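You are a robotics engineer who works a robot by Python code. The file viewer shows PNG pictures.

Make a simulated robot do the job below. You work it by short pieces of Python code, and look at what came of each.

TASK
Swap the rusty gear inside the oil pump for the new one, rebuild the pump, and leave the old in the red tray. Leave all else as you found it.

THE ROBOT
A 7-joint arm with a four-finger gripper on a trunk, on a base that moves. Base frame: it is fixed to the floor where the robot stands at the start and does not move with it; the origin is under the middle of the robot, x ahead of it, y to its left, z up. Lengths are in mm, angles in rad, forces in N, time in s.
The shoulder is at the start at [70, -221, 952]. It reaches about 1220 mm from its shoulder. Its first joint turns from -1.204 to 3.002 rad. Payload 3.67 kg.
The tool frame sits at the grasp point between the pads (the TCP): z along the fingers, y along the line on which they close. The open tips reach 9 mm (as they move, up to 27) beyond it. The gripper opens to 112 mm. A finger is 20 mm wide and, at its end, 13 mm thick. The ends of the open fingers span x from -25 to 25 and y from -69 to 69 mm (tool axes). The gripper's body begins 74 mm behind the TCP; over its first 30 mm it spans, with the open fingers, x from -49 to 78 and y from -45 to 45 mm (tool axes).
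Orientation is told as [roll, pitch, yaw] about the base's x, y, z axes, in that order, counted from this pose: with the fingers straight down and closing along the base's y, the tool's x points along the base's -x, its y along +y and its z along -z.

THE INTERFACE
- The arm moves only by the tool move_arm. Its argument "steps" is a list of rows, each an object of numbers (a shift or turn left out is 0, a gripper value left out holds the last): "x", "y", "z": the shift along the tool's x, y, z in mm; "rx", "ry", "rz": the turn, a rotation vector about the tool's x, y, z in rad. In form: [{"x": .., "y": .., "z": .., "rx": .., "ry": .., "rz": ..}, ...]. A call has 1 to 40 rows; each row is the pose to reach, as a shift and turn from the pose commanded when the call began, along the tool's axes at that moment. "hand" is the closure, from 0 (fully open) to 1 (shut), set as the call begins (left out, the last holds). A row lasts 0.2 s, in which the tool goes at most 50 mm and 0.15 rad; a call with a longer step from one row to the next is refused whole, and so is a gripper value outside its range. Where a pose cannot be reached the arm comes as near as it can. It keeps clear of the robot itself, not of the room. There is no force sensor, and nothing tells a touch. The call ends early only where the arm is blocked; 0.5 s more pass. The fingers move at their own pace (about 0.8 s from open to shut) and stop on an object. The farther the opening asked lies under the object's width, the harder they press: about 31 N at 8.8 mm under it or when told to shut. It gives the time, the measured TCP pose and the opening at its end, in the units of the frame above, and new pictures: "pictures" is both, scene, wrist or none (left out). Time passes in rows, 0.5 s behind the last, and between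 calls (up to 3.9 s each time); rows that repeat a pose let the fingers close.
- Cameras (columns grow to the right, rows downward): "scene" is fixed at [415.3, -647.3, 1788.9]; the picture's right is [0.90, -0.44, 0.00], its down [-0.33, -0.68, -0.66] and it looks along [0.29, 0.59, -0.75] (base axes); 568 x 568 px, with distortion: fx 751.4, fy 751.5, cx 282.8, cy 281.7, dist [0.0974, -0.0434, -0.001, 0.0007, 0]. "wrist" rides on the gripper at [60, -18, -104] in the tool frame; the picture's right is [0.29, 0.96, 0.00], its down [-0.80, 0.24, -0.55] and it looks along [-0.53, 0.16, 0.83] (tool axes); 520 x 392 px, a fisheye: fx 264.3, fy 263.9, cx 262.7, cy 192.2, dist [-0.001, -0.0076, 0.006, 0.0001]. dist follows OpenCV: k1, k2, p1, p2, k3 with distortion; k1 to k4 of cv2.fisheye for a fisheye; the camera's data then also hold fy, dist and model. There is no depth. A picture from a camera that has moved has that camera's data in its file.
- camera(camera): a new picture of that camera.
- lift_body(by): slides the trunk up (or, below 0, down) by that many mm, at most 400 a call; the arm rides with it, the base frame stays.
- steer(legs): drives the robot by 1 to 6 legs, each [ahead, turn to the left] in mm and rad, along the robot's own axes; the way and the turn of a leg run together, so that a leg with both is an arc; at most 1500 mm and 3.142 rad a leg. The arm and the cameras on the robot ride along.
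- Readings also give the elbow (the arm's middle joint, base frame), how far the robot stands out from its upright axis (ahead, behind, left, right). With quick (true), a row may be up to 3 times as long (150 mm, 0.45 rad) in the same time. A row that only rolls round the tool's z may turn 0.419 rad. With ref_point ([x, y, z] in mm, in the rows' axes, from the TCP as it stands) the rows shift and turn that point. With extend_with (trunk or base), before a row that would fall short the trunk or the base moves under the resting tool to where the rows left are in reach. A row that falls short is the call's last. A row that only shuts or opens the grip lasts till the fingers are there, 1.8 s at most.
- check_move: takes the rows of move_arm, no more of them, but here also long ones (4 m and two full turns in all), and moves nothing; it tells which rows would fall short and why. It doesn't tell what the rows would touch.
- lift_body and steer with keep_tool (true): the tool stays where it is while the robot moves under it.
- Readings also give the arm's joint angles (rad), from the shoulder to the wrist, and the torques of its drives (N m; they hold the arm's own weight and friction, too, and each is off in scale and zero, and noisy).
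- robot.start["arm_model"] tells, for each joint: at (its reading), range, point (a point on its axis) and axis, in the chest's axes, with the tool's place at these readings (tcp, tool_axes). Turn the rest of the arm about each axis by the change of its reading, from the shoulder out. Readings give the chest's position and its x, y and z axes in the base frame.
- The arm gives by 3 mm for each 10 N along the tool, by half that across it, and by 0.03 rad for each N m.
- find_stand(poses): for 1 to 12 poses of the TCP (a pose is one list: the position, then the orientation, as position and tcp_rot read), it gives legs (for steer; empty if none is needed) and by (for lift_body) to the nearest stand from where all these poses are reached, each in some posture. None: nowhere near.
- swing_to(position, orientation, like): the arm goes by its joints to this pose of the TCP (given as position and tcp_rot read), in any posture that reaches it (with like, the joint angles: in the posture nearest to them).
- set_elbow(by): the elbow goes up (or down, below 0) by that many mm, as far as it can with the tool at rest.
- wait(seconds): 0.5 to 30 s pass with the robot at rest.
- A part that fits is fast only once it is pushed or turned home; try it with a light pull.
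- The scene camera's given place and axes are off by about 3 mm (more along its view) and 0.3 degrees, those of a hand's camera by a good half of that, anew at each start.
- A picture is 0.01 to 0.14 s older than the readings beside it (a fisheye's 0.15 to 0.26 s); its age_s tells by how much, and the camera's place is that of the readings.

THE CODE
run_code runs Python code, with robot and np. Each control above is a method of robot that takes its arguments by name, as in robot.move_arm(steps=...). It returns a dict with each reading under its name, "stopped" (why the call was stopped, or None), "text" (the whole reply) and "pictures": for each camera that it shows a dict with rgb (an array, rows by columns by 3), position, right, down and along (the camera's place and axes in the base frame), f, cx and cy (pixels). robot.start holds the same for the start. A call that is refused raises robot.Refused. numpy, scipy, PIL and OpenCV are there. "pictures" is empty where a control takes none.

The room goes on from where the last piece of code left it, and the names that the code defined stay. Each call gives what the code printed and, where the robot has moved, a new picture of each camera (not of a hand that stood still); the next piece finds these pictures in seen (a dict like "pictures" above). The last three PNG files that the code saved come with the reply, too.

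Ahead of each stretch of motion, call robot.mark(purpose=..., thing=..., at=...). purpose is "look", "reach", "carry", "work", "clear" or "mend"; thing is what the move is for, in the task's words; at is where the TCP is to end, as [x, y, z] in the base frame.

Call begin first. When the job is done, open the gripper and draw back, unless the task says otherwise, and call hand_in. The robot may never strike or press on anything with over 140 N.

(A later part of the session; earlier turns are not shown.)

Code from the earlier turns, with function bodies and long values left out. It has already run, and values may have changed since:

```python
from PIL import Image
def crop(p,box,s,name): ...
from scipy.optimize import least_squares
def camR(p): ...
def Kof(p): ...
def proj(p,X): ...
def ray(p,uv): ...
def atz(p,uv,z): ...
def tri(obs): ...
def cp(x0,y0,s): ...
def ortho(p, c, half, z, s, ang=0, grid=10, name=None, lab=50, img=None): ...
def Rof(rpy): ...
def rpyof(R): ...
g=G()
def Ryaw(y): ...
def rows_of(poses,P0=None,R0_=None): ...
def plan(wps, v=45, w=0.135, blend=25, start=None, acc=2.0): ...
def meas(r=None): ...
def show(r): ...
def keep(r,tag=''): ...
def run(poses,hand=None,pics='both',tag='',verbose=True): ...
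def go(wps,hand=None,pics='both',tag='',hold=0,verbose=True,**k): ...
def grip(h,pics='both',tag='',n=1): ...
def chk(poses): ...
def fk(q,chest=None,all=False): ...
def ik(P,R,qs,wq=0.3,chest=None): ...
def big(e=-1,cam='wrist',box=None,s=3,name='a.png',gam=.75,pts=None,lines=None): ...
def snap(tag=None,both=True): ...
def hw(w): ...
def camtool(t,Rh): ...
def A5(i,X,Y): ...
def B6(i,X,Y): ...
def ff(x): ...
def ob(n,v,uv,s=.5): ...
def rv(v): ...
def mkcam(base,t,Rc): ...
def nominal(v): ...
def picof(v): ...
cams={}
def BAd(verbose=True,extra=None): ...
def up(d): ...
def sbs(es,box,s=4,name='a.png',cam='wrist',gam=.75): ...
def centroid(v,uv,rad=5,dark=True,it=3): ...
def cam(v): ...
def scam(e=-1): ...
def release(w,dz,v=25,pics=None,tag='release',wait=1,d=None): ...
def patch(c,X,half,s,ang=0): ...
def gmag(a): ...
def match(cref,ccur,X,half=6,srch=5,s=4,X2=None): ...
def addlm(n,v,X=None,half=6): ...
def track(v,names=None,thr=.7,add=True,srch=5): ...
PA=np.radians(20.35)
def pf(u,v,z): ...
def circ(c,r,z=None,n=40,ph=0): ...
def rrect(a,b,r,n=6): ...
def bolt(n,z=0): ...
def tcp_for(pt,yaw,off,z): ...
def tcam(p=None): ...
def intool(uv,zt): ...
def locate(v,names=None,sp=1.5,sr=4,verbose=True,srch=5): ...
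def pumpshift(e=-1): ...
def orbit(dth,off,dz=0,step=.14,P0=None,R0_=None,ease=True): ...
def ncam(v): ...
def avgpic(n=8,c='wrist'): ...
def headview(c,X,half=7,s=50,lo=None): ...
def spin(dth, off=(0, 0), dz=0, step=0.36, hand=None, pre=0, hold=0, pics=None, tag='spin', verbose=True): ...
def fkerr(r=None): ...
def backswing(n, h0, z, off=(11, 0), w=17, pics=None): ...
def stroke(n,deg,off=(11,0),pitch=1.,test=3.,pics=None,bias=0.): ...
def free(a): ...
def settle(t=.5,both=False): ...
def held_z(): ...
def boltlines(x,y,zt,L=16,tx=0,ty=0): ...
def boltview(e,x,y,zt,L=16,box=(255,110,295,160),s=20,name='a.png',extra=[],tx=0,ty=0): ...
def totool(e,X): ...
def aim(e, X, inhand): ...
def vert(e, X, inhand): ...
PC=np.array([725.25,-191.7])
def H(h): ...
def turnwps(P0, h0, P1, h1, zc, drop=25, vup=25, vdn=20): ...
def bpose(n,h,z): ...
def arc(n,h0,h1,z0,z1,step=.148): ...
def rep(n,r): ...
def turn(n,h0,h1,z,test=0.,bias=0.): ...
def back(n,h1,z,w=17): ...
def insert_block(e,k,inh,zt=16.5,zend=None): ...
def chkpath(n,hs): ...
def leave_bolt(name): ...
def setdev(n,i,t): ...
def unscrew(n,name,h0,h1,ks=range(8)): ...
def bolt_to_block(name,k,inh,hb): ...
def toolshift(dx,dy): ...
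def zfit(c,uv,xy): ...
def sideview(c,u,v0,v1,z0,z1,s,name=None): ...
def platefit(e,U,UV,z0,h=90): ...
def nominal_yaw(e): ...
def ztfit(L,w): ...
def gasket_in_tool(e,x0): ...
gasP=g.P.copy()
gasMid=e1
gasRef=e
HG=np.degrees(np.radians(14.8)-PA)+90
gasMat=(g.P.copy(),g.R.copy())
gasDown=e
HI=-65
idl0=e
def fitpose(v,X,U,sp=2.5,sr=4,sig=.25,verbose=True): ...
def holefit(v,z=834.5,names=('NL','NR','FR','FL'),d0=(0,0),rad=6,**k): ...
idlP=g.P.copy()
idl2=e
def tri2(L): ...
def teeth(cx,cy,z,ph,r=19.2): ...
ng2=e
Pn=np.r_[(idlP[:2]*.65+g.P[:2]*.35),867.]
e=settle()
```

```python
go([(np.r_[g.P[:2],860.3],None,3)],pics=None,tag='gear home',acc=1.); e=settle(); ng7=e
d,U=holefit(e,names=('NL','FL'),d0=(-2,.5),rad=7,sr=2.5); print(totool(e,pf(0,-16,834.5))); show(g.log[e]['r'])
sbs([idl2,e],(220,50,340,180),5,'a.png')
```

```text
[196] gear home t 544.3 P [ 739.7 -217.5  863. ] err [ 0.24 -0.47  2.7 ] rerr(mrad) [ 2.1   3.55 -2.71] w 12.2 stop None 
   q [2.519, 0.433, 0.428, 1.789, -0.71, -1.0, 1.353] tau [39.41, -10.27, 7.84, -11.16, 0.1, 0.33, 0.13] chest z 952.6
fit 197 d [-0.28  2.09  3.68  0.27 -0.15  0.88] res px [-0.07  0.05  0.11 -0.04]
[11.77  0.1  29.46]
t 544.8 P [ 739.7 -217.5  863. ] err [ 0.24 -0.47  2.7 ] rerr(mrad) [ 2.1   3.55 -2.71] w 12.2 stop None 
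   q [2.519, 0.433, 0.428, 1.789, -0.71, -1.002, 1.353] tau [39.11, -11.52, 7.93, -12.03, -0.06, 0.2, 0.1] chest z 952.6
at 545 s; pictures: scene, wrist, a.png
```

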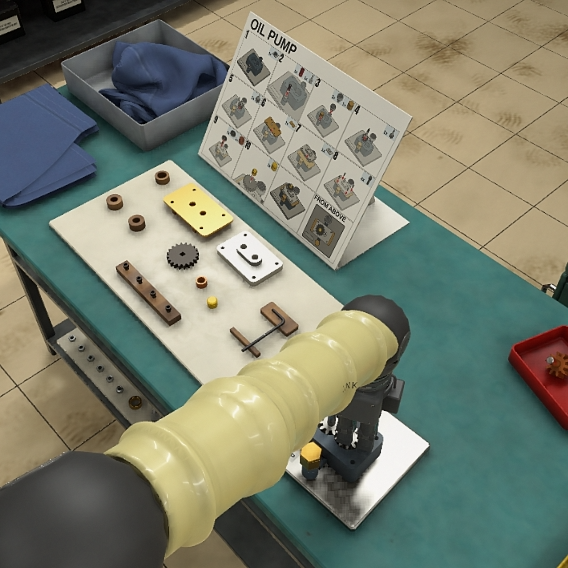

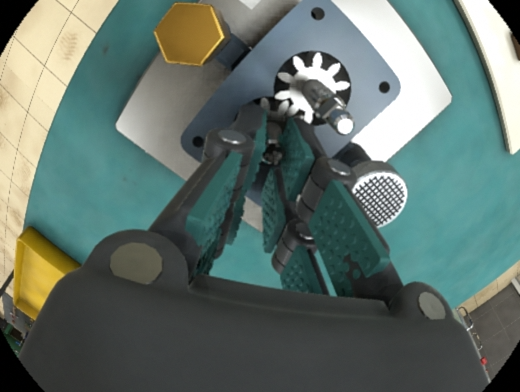

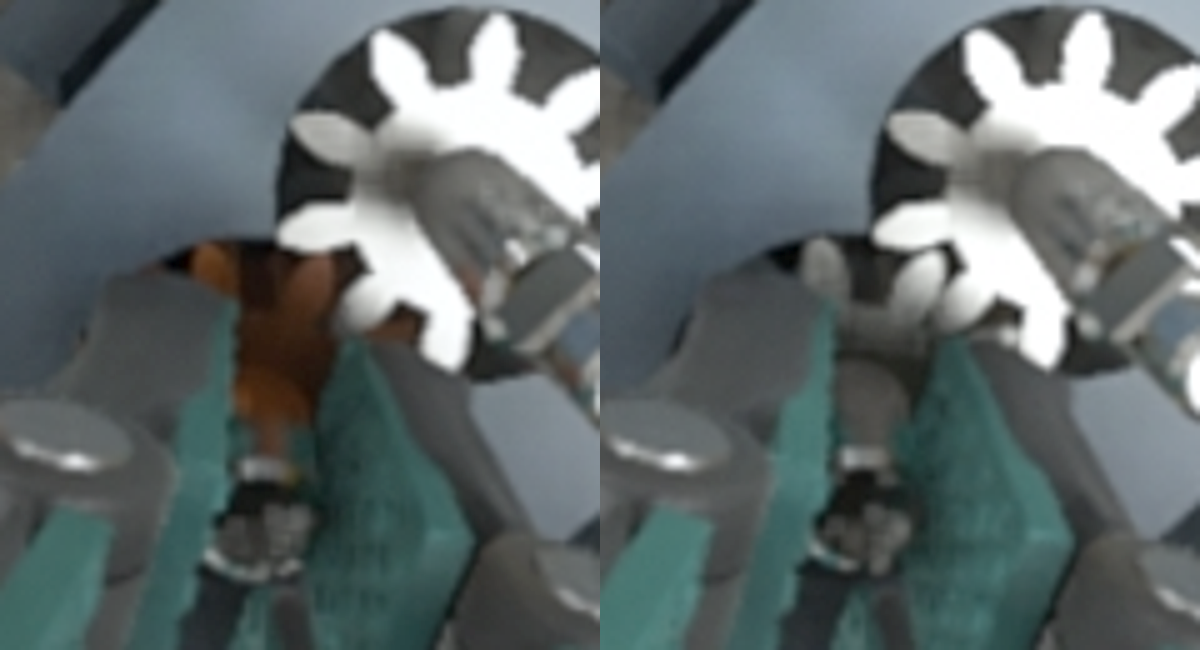

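```python
go([(np.r_[g.P[:2],857.3],None,3)],pics=None,tag='gear pressed',acc=1.); e=settle(); ng8=e
d,U=holefit(e,names=('NL','FL'),d0=(-2,.5),rad=7,sr=2.5); print(totool(e,pf(0,-16,834.5))); show(g.log[e]['r'])
sbs([ng7,e],(220,50,340,180),5,'a.png')
```

```text
[198] gear pressed t 545.5 P [ 739.6 -217.4  863. ] err [ 0.14 -0.37  5.7 ] rerr(mrad) [1.4  1.42 1.29] w 12.2 stop None 
   q [2.515, 0.438, 0.435, 1.789, -0.719, -1.005, 1.36] tau [34.26, -12.32, 8.09, -5.49, 0.81, -0.08, 0.03] chest z 952.4
fit 199 d [-0.3   2.09  6.63  0.31 -0.19  1.13] res px [-0.09  0.06  0.13 -0.05]
[11.77  0.12 29.41]
t 546.0 P [ 739.6 -217.5  863. ] err [ 0.14 -0.47  5.7 ] rerr(mrad) [1.4  1.42 1.29] w 12.2 stop None 
   q [2.515, 0.438, 0.435, 1.789, -0.719, -1.005, 1.358] tau [36.27, -12.63, 6.58, -7.79, 0.54, -0.18, 0.07] chest z 952.3
at 546 s; pictures: scene, wrist, a.png
```

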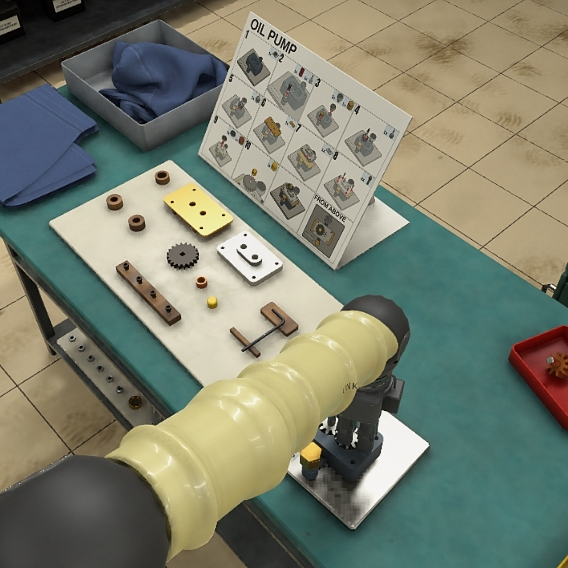

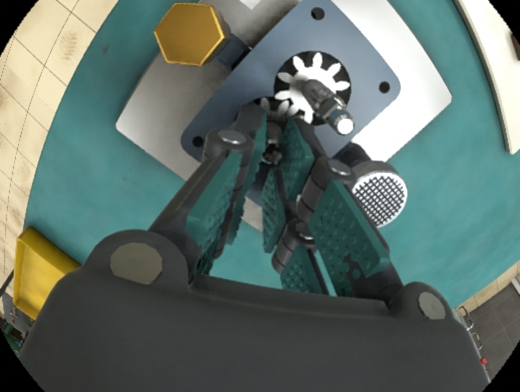

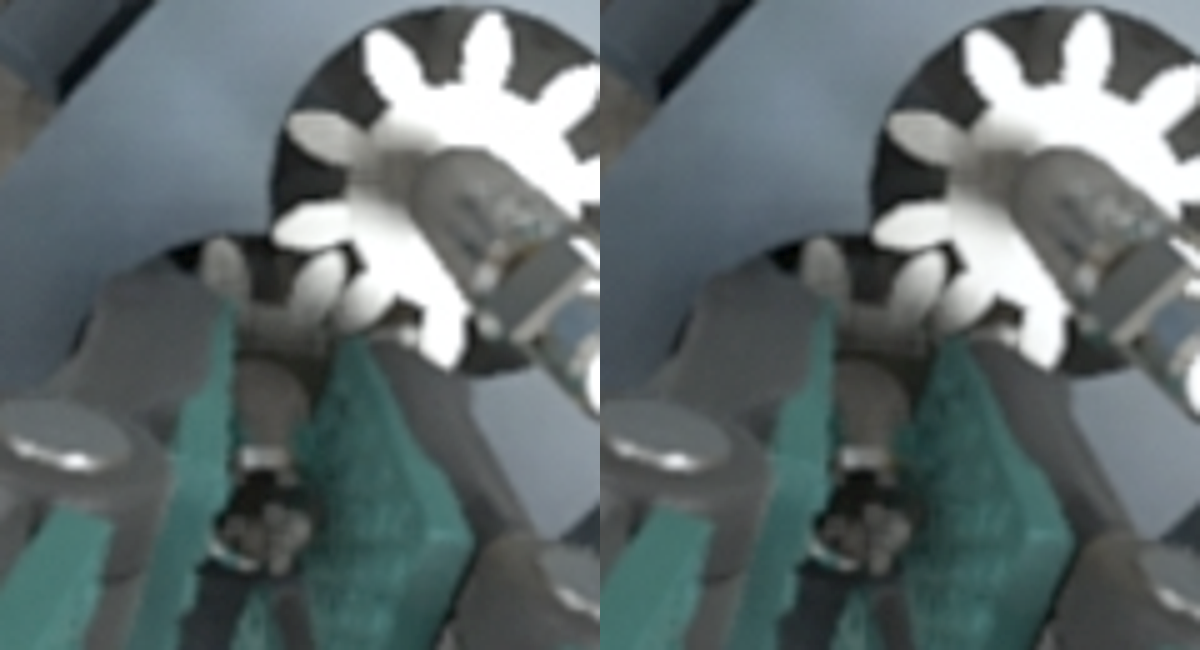

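```python
robot.mark(purpose='clear',thing='new gear',at=[float(g.P[0]),float(g.P[1]),912.])
run([(np.r_[g.P[:2],862.6],g.R)],None,None,'unload')
release(26,50,v=25,pics=None,tag='gear left'); e=settle(both=True); ng9=e
d,U=holefit(e,d0=(-2,.5))
a=ortho(cam(idl0),PC,(30,48),834.5,10,ang=PA,grid=0); b=ortho(cam(e),PC,(30,48),834.5,10,ang=PA,grid=0)
Image.fromarray(np.vstack([a,b])).save('a.png'); big(e,'scene',(280,370,420,510),7,'b.png');
```

```text
[200] unload t 546.4 P [ 739.8 -217.5  863. ] err [ 0.34 -0.47  0.4 ] rerr(mrad) [1.39 4.25 1.29] w 12.2 stop None 
   q [2.515, 0.436, 0.433, 1.787, -0.716, -1.007, 1.356] tau [43.9, -10.44, 8.51, -12.37, 0.02, -0.06, 0.08] chest z 952.0
[201] gear left t 548.1 P [ 742.1 -218.2  914. ] err [ 2.64 -1.17  1.4 ] rerr(mrad) [-0.69 -2.13  0.29] w 25.9 stop None 
   q [2.567, 0.442, 0.45, 1.759, -0.689, -1.08, 1.337] tau [42.14, -12.08, 10.31, -13.49, 0.23, -0.05, 0.16] chest z 952.5
fit 202 d [ 1.46  1.22  0.32 -0.09 -0.65  3.16] res px [-0.04 -0.17  0.14  0.01  0.02  0.08 -0.08  0.06]
at 549 s; pictures: scene, wrist, a.png, b.png
```

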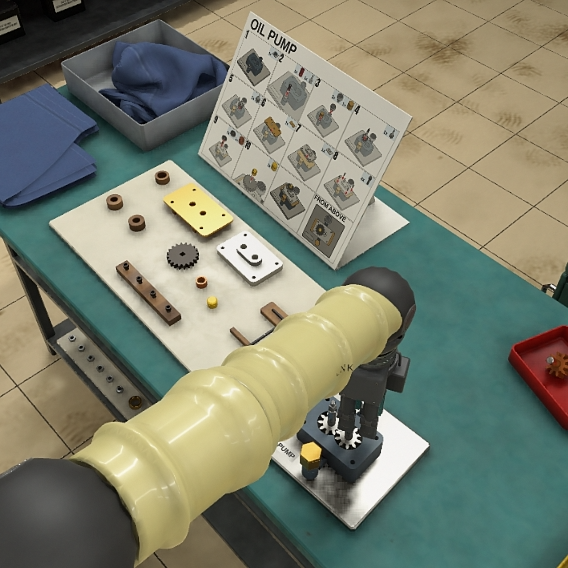

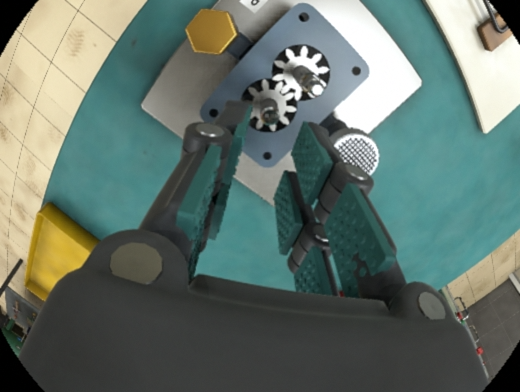

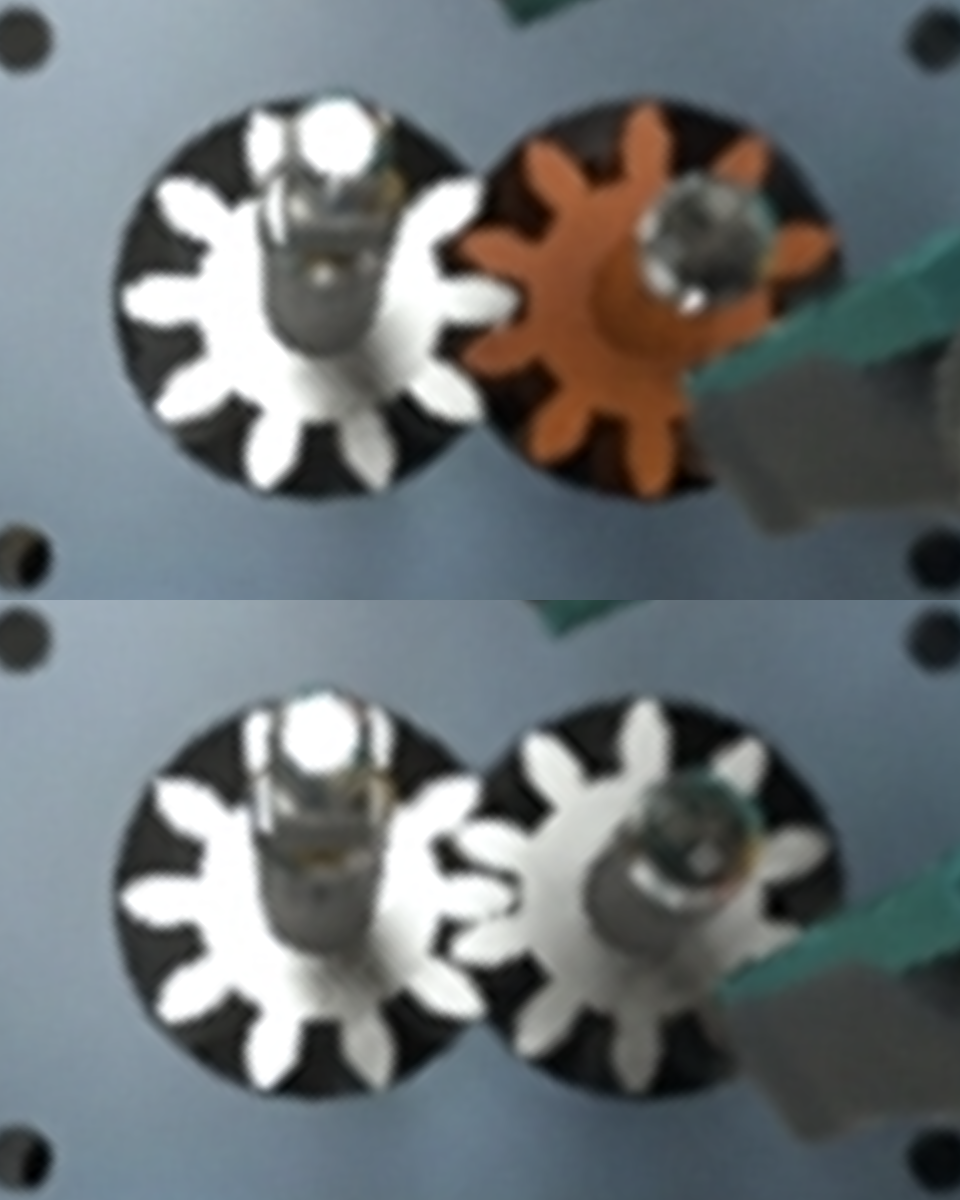

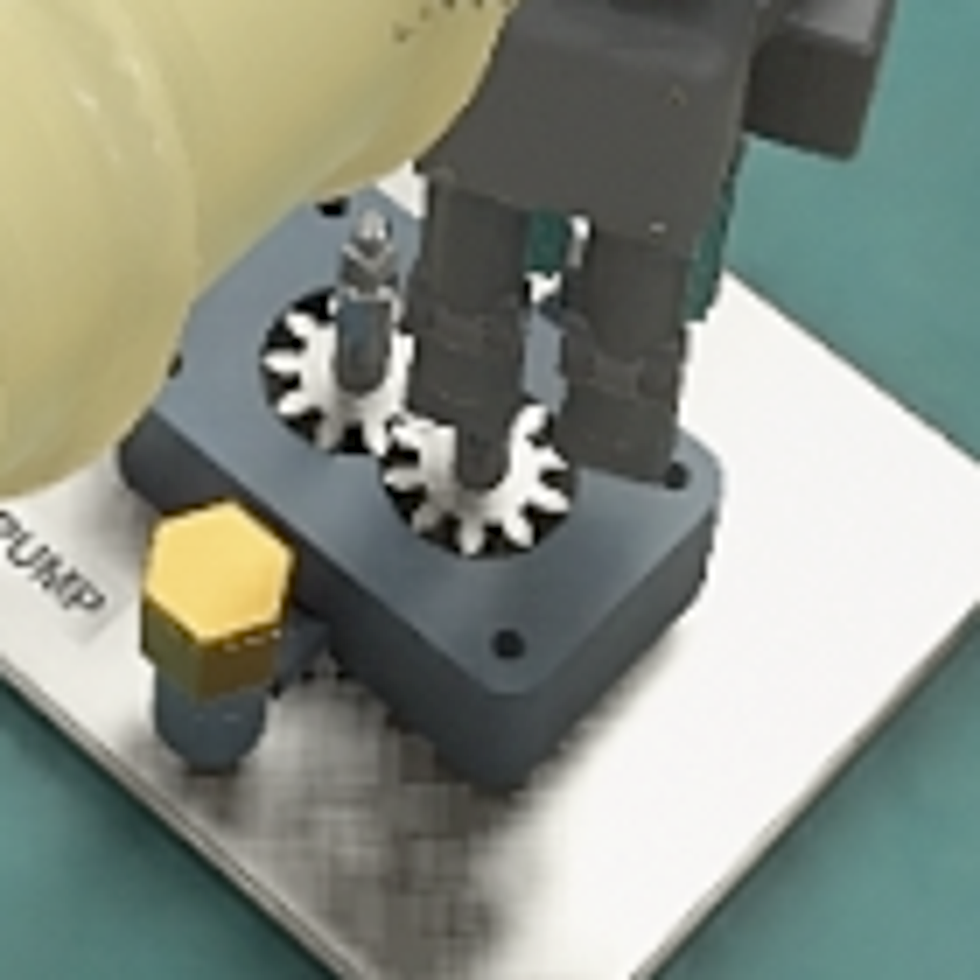

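```python
print(gasMat, HG, gasP)
Pm=np.array([708.82,397.79,826.0])
robot.mark(purpose='reach',thing='gasket',at=Pm.tolist())
wp=turnwps(g.P,HI,Pm,HG,(930,880),vup=30,vdn=18)
p=plan(wp); print(len(p)); print([P.round(0).tolist() for P,R in p[:6]])
run(p,hw(84),None,'round gasket'); g.head=HG; e=settle(both=True); gs0=e
sbs([gasDown,e],(160,0,420,230),2.4,'a.png')
```

```text
(array([708.82, 397.79, 824.8 ]), array([[ 0.26, -0.97,  0.  ],
       [-0.97, -0.26, -0.  ],
       [ 0.  ,  0.  , -1.  ]])) 84.45 [ 708.16 -148.91  855.5 ]
25
[[739.0, -217.0, 920.0], [739.0, -204.0, 929.0], [737.0, -172.0, 926.0], [736.0, -141.0, 924.0], [734.0, -109.0, 921.0], [732.0, -77.0, 919.0]]
[203] round gasket t 554.2 P [710.4 399.3 825.9] err [ 1.58  1.51 -0.1 ] rerr(mrad) [ 1.93  0.51 -4.11] w 84.4 stop None 
   q [1.984, -0.298, 1.178, 1.077, -0.962, -1.346, -0.6] tau [51.01, 11.06, 12.92, -9.55, 0.18, 0.03, 0.11] chest z 952.2
at 555 s; pictures: scene, wrist, a.png
```

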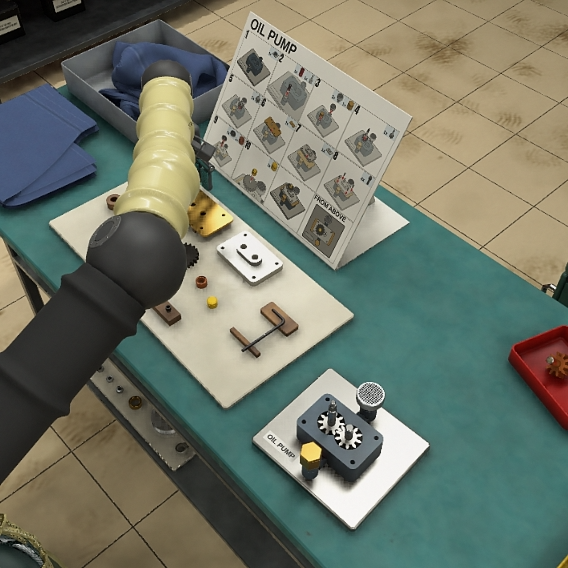

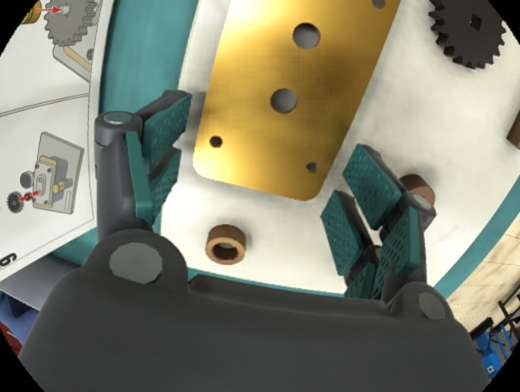

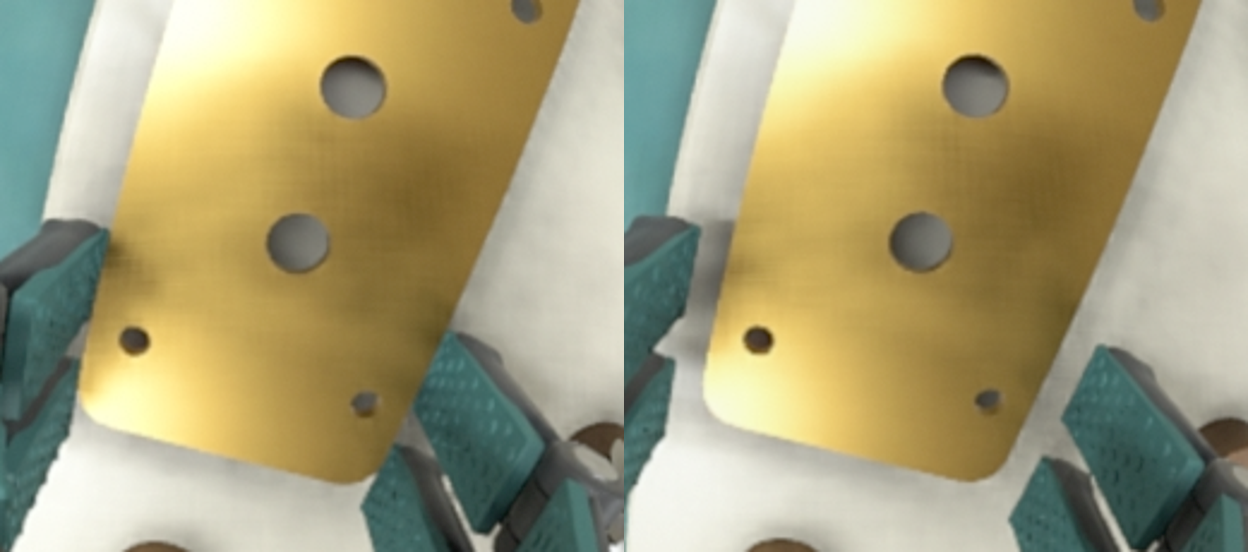

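```python
grip(1,pics=None,tag='grip gasket',n=2)
robot.mark(purpose='carry',thing='gasket',at=gasP.tolist())
go([(g.P+[0,0,45],None,18)],pics=None,tag='gasket up',acc=1.5); e=settle(); gs1=e
print(gasRef,gasMid,gasDown, nominal(gasRef)[0], nominal(gasMid)[0])
sbs([gasRef,gasDown,e],(180,0,420,230),2.0,'a.png')
```

```text
[205] grip gasket t 556.4 P [709.2 398.5 827.5] err [0.38 0.71 1.5 ] rerr(mrad) [ -3.49 -10.24   1.92] w 71.8 stop None 
   q [1.991, -0.3, 1.175, 1.082, -0.967, -1.344, -0.602] tau [48.52, 11.56, 9.72, -9.98, 0.3, -0.29, 0.19] chest z 952.3
[206] gasket up t 557.8 P [710.7 396.8 871.5] err [ 1.88 -0.99  0.5 ] rerr(mrad) [-2.65 -1.73 -1.1 ] w 0.0 stop None 
   q [2.023, -0.293, 1.211, 1.056, -0.946, -1.398, -0.616] tau [48.9, 12.17, 11.82, -11.01, 0.09, 0.11, 0.05] chest z 951.7
161 159 163 [ 708.16 -148.91  917.5 ] [ 708.16 -148.91  882.5 ]
at 558 s; pictures: scene, wrist, a.png
```

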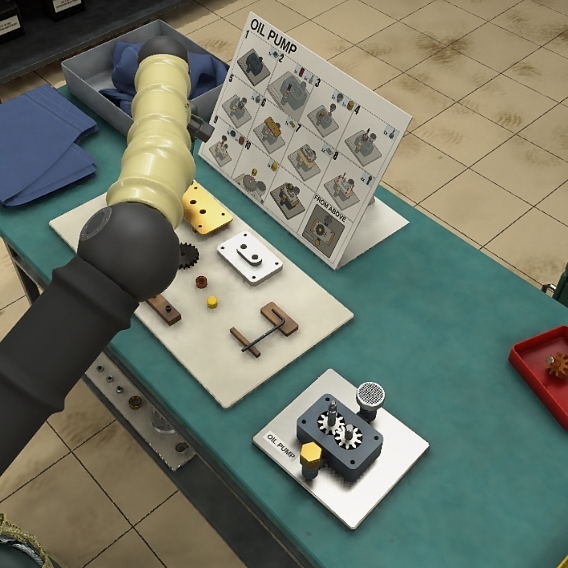

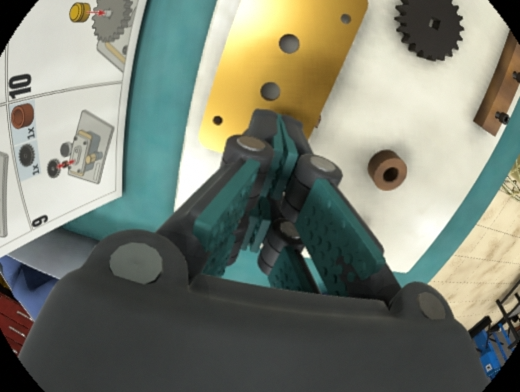

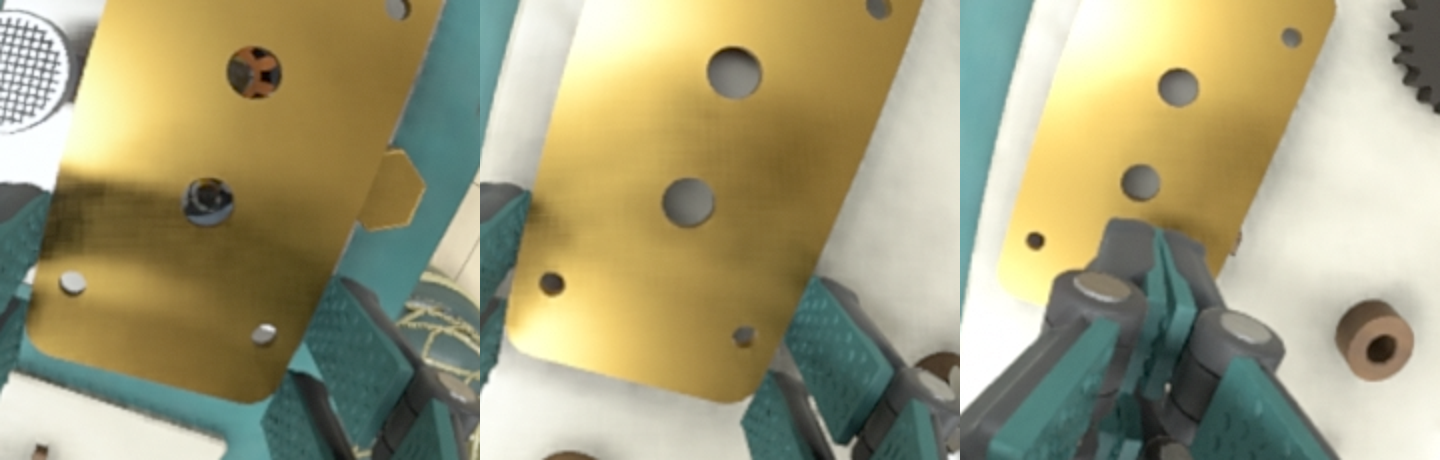

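```python
snap(both=True)
gc=np.array([720.4,350.7])
L=[]
for i,e in enumerate(g.log[:162]):
    if 'wrist' in e['pics']:
        c=ncam(i); d=np.r_[gc,803]-c['position']
        if d@c['along']>0:
            uv=proj(c,np.r_[gc,803])
            if 20<uv[0]<500 and 10<uv[1]<280 and np.linalg.norm(d)<350: L.append((i,e['tag'],uv.round().tolist(),round(np.linalg.norm(d))))
print(L)
ang=H(HG)-np.pi/2
a=ortho(scam(gs1-60) if 'scene' in g.log[gs1-60]['pics'] else scam(20),gc,(60,85),803,5,ang=ang,grid=10)
b=ortho(ncam(gs1),gc,(60,85),806.5,5,ang=ang,grid=10)
Image.fromarray(np.vstack([a,b])).save('a.png')
b=ortho(ncam(gs0),gc,(60,85),806.5,5,ang=ang,grid=10);a=ortho(ncam(ng2),gc,(60,85),806.5,5,ang=ang,grid=10)
Image.fromarray(np.vstack([a,b])).save('b.png')
```

```text
[(14, 'sprocket left', [301.0, 257.0], 230)]
at 558 s; pictures: a.png, b.png
```

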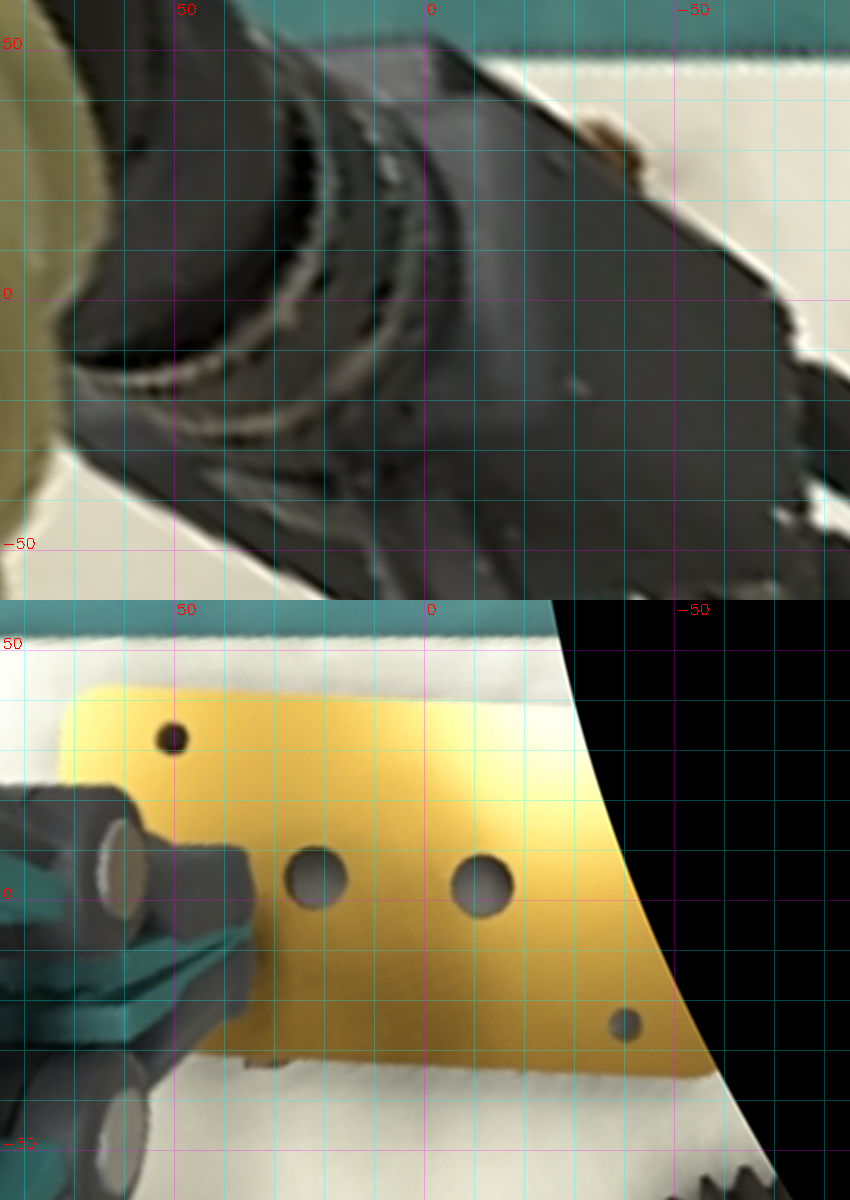

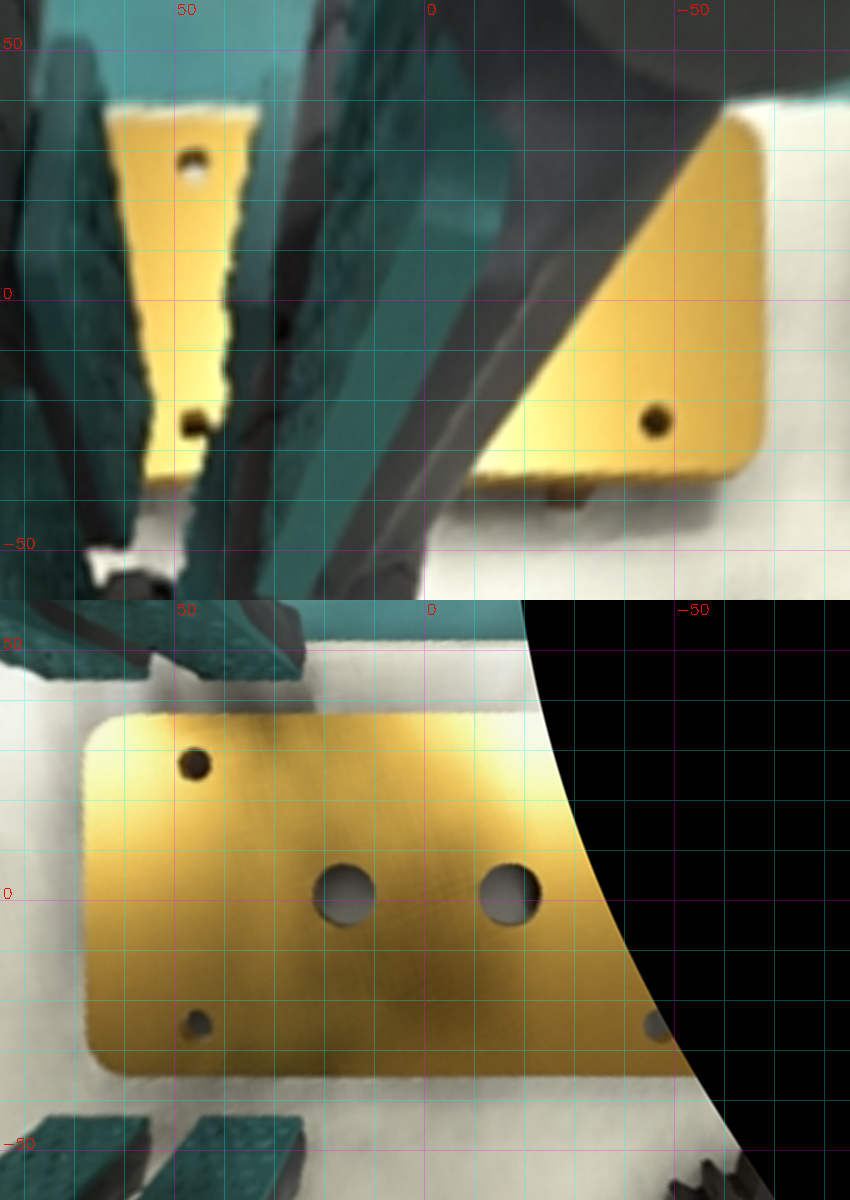

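```python
idx=[i for i in range(22,160) if 'scene' in g.log[i]['pics']]
st_=np.array([g.log[i]['pics']['scene']['rgb'] for i in idx]); med=np.median(st_,0).astype(np.uint8)
c=dict(cams['s']); c['rgb']=med
a=ortho(c,gc,(60,85),803,5,ang=ang,grid=10)
b=ortho(cam(14),gc,(60,85),803,5,ang=ang,grid=10)
Image.fromarray(np.vstack([a,b])).save('a.png')
big(c,None,(160,175,240,245),12,'b.png'); big(14,'wrist',(200,180,400,300),5,'c.png');
```

```text
at 558 s; pictures: a.png, b.png, c.png
```

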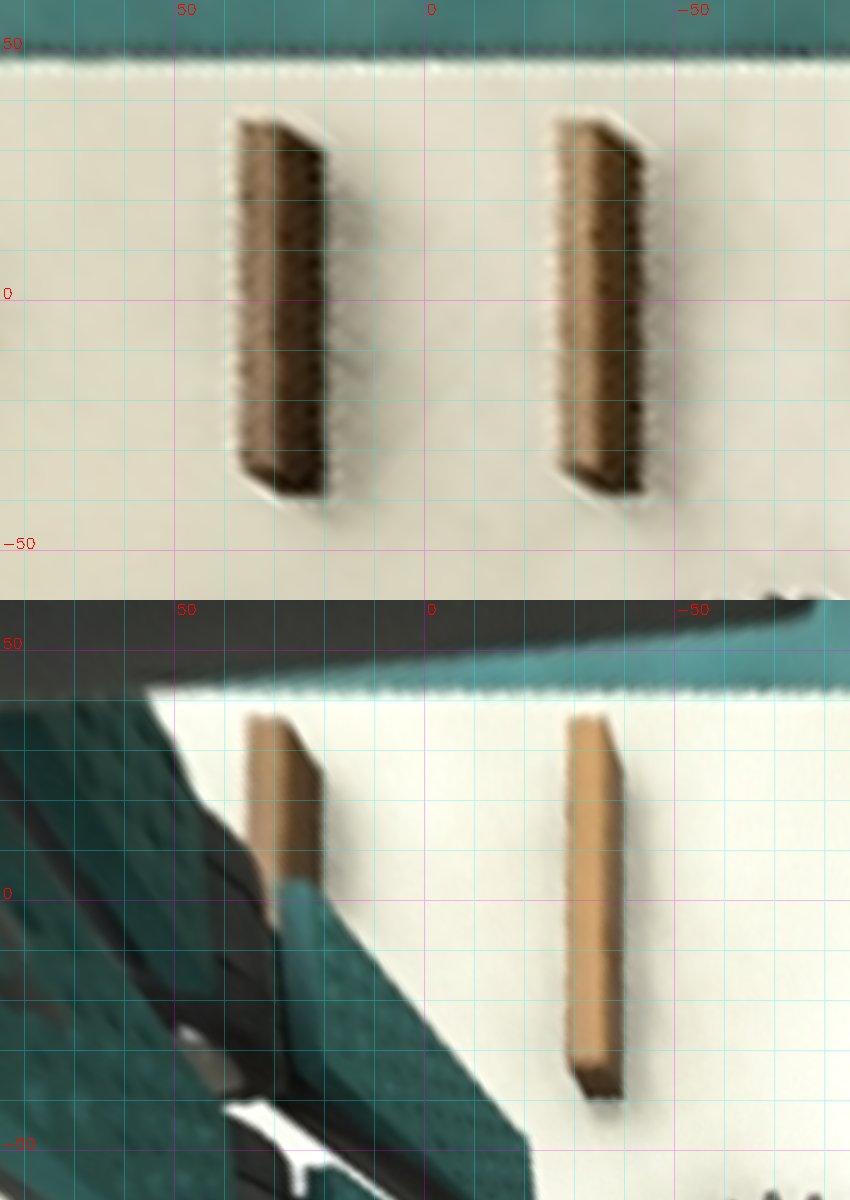

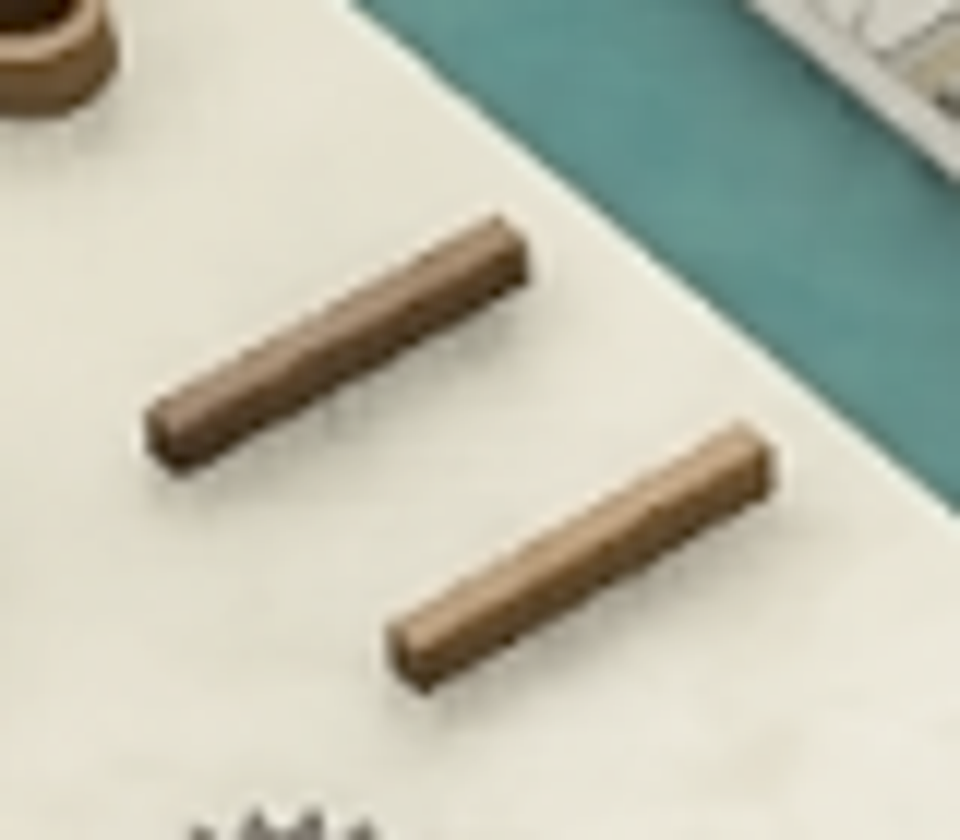

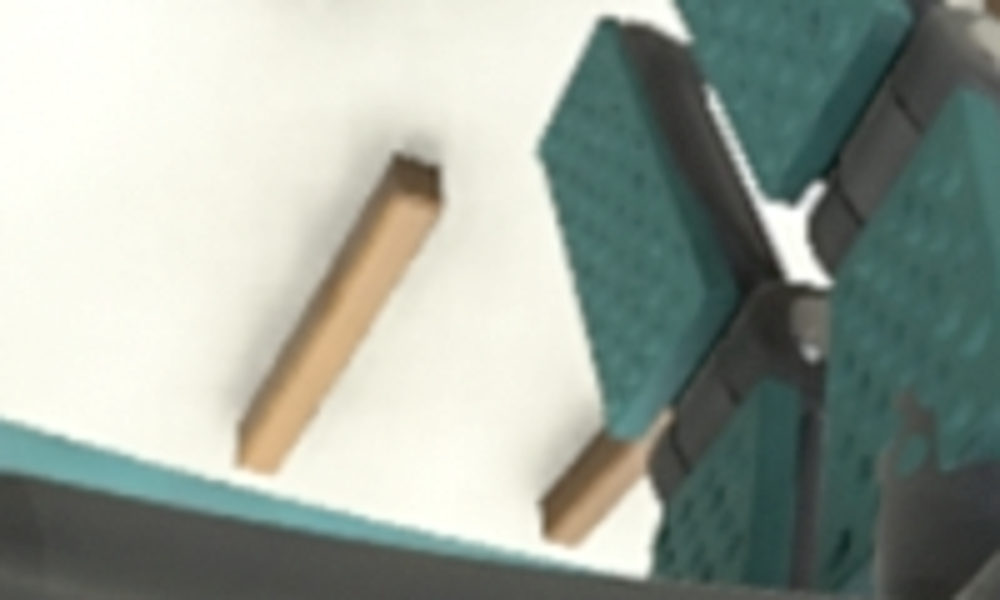

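```python
GH=[(26,46),(-26,46),(26,-46),(-26,-46),(0,16.5),(0,-16.5)]; GR=[3.3,3.3,3.3,3.3,6.3,6.3]
def goldc(p,uv,rad,it=4):
    im=p['rgb'].astype(float); gd=(im[...,0]-im[...,2])/(im[...,0]+im[...,2]+1)*1.0; br=im[...,0]
    uv=np.array(uv,float)
    for k in range(it):
        x0,y0=int(round(uv[0])),int(round(uv[1])); n=int(rad+4); yy,xx=np.mgrid[y0-n:y0+n+1,x0-n:x0+n+1]
        Y,X=np.clip(yy,0,391),np.clip(xx,0,519); d=np.hypot(xx-uv[0],yy-uv[1]); ring=(d>rad)&(d<rad+2.5)
        a=im[Y,X]; M=np.c_[np.ones(ring.sum()),xx[ring]-x0,yy[ring]-y0]
        cf=np.linalg.lstsq(M,a[ring],rcond=None)[0]; bg=cf[0]+(xx-x0)[...,None]*cf[1]+(yy-y0)[...,None]*cf[2]
        w=np.linalg.norm(a-bg,axis=2)/np.linalg.norm(bg,axis=2); w=np.clip((w-.10)/.14,0,1)*(d<=rad)
        uv=np.array([(w*xx).sum(),(w*yy).sum()])/w.sum()
    return uv
def gasfit(e,x0,use=range(6),name=None,st=8):
    c=tcam(picof(e)); x=np.array(list(x0)+[0]*(6-len(x0)),float)
    mod=lambda x,V:x[:3]+np.c_[-V[:,1],-V[:,0],np.zeros(len(V))]@rv(x[3:6]).T
    for it in range(2):
        U=[];V=[]
        for k in use:
            X=mod(x,np.array([GH[k]]))[0]; u=proj(c,X); r=GR[k]*264/np.linalg.norm(X-c['position'])*1.05
            if 1<u[1]<380: U.append(goldc(c,u,r+(4 if it==0 else 2))); V.append(GH[k])
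        U=np.array(U);V=np.array(V)
        s=least_squares(lambda x:np.r_[((proj(c,mod(x,V))-U)/.25).ravel(),x[3:5]/st,x[5]/100],x,loss='soft_l1'); x=s.x
    print(e,'gasket in tool',x.round(2),'n',len(U),'res',(s.fun[:-3]*.25).round(1))
    if name: big(c,None,(170,0,420,230),4,name,lines=[mod(x,circ((*GH[k],0),GR[k])[:,:2]) for k in range(6)])
    return x
xr=gasfit(gasRef,(48.5,-.4,19),use=(0,1,3,4,5)); xd=gasfit(gasDown,(48.5,-.4,19),use=(0,1,3,4,5)); x0_=gasfit(gs0,(48.5,-.4,19),use=(0,1,3,4,5),name='b.png')
x1=gasfit(gs1,(43.5,-3.5,64,0,0,35),use=(0,3,4,5),name='a.png')
```

```text
161 gasket in tool [48.78 -0.15 18.38  3.15  4.84  0.31] n 4 res [ 0.  -0.  -0.2  0.2  0.6 -0.1 -0.2 -0. ]
163 gasket in tool [48.96 -0.22 18.02 -1.13 -0.69 -0.78] n 5 res [ 0.   0.1  0.2 -0.1  0.1  1.2 -0.2 -0.1 -0.2 -0.3]
204 gasket in tool [49.06 -0.52 18.13  1.54 10.15 -6.38] n 5 res [ 0.   0.   0.2  0.   0.   1.3 -0.  -0.1 -0.2 -0.4]
207 gasket in tool [43.32 -3.09 62.19  0.29  0.27 49.55] n 4 res [-0.  -0.1 -0.  -0.   0.1  0.1 -0.  -0. ]
at 558 s; pictures: b.png, a.png
```

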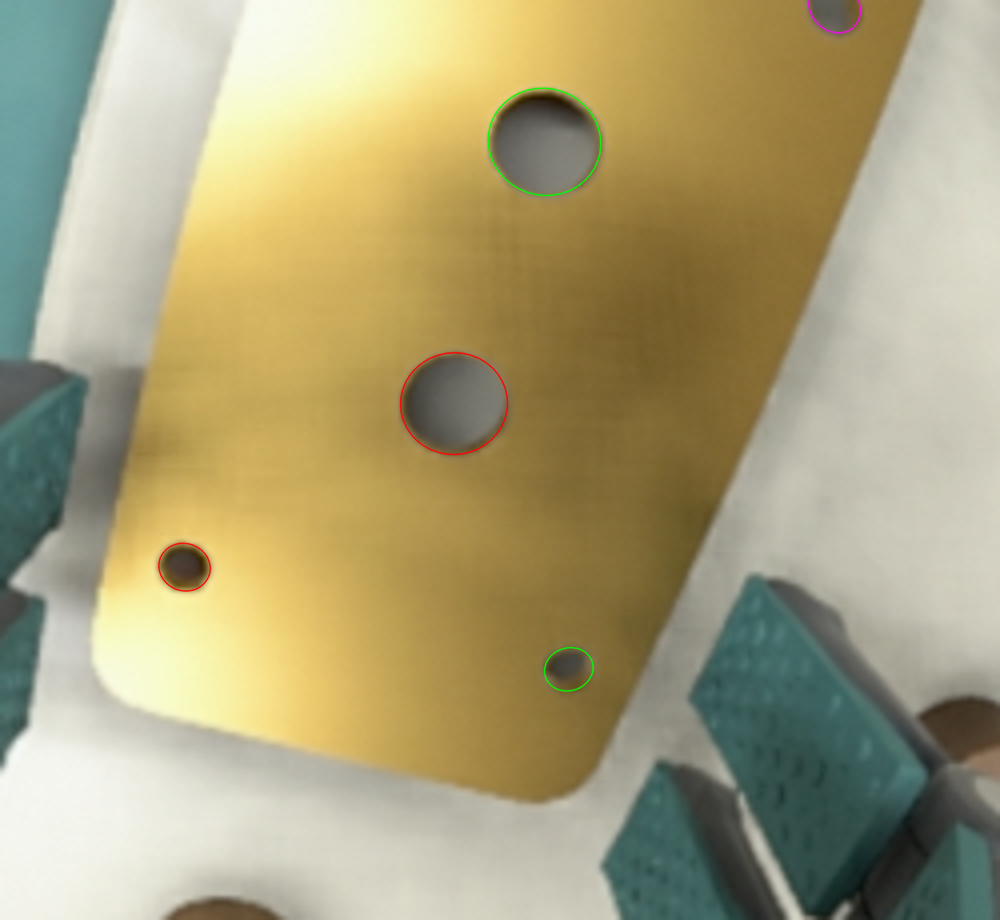

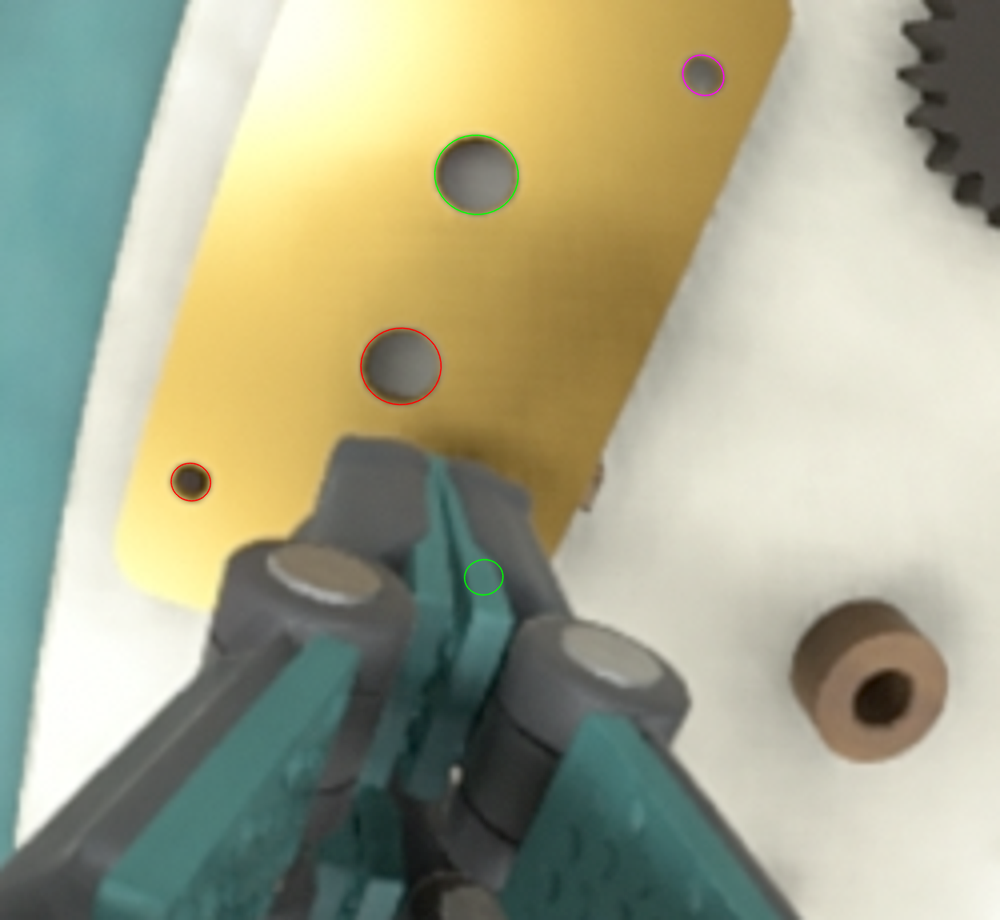

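```python
print(intool((170+603/4,465/4),65.3),intool((170+588/4,510/4),65.3))
Pn=g.P+g.R@np.array([-5.5,-.3,0]); Pn[2]=822.0
robot.mark(purpose='mend',thing='gasket',at=Pn.tolist())
p=[(g.P.copy(),g.R)]*2+plan([(np.r_[Pn[:2],850],None,14),(Pn,None,12)],acc=1.5)
run(p,hw(94),None,'round gasket 2'); e=settle(); gs2=e
x2=gasfit(e,(48.8,-2.8,14,0,0,49),use=(0,1,4,5),name='a.png')
```

```text
[20.6  34.11 65.3 ] [12.18 34.66 65.3 ]
[208] round gasket 2 t 560.9 P [708.9 403.  821.1] err [ 1.19 -0.18 -0.9 ] rerr(mrad) [-2.65 -1.73 -1.1 ] w 93.8 stop None 
   q [1.977, -0.309, 1.178, 1.07, -0.969, -1.346, -0.599] tau [49.57, 9.72, 12.74, -9.69, 0.15, 0.1, 0.17] chest z 952.8
209 gasket in tool [49.98 -3.7  13.13  3.95  0.31 48.61] n 4 res [ 0.  -0.1  0.   0.1  0.   0.1 -0.1 -0. ]
at 561 s; pictures: scene, wrist, a.png
```

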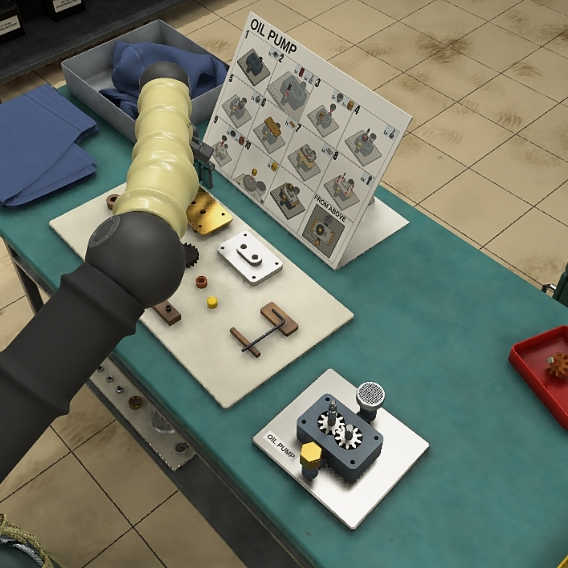

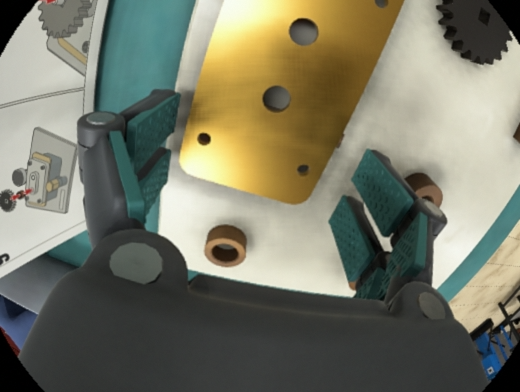

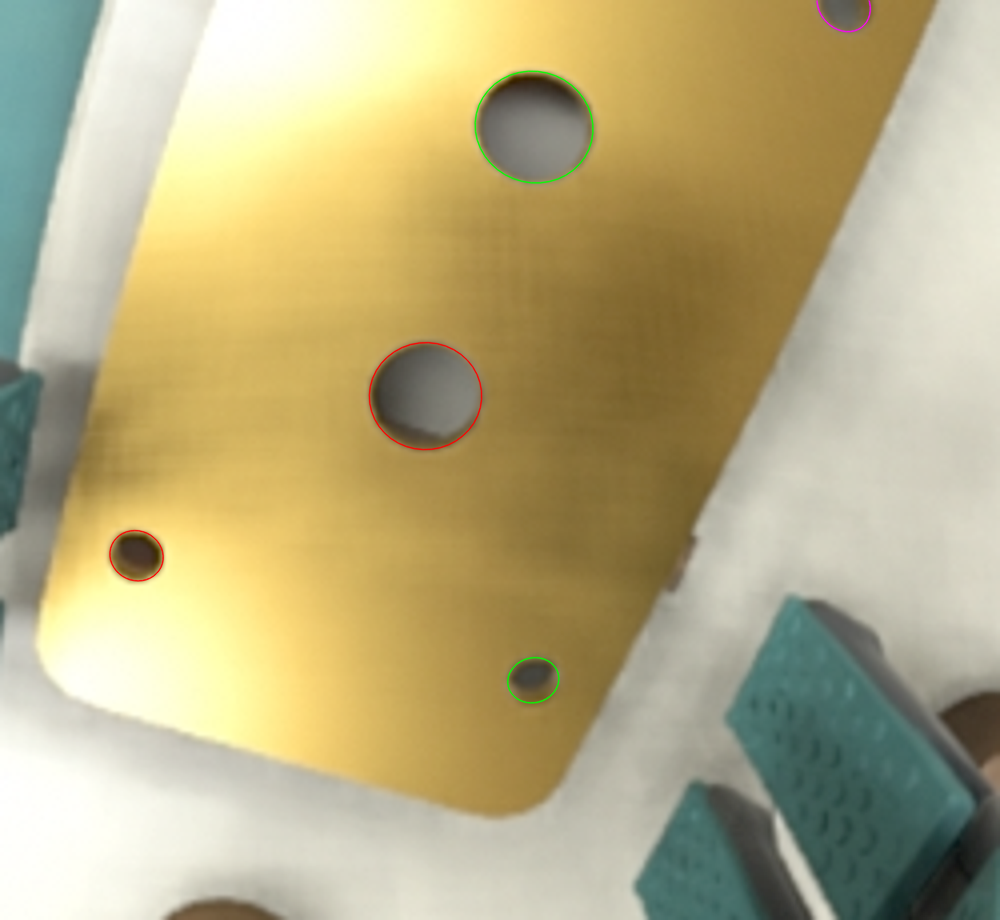

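```python
print(intool((170+696/4,537/4),16.2),intool((170+675/4,590/4),16.2))
grip(hw(65),pics=None,tag='grip gasket 2',n=2); e=settle(); gs3=e; show(g.log[e]['r'])
x3=gasfit(e,(49.5,-.3,13.5,0,0,0),use=(0,1,4,5),name='a.png')
```

```text
[26.7  33.77 16.2 ] [19.11 34.17 16.2 ]
[210] grip gasket 2 t 562.6 P [708.  403.5 821.8] err [ 0.29  0.32 -0.2 ] rerr(mrad) [-1.68 -1.48  0.9 ] w 72.2 stop None 
   q [1.977, -0.309, 1.178, 1.07, -0.969, -1.346, -0.6] tau [49.56, 10.13, 12.36, -9.83, -0.03, -0.03, 0.07] chest z 952.8
t 563.1 P [708.  403.6 821.8] err [ 0.29  0.42 -0.2 ] rerr(mrad) [-1.68 -1.48  0.9 ] w 72.2 stop None 
   q [1.977, -0.309, 1.178, 1.07, -0.969, -1.344, -0.6] tau [49.9, 10.97, 13.18, -11.28, 0.26, 0.08, 0.07] chest z 952.8
211 gasket in tool [50.81 -0.34 13.59  5.23  1.96 -4.16] n 4 res [ 0.1 -0.  -0.1  0.1  0.  -0.  -0.1 -0. ]
at 563 s; pictures: scene, wrist, a.png
```

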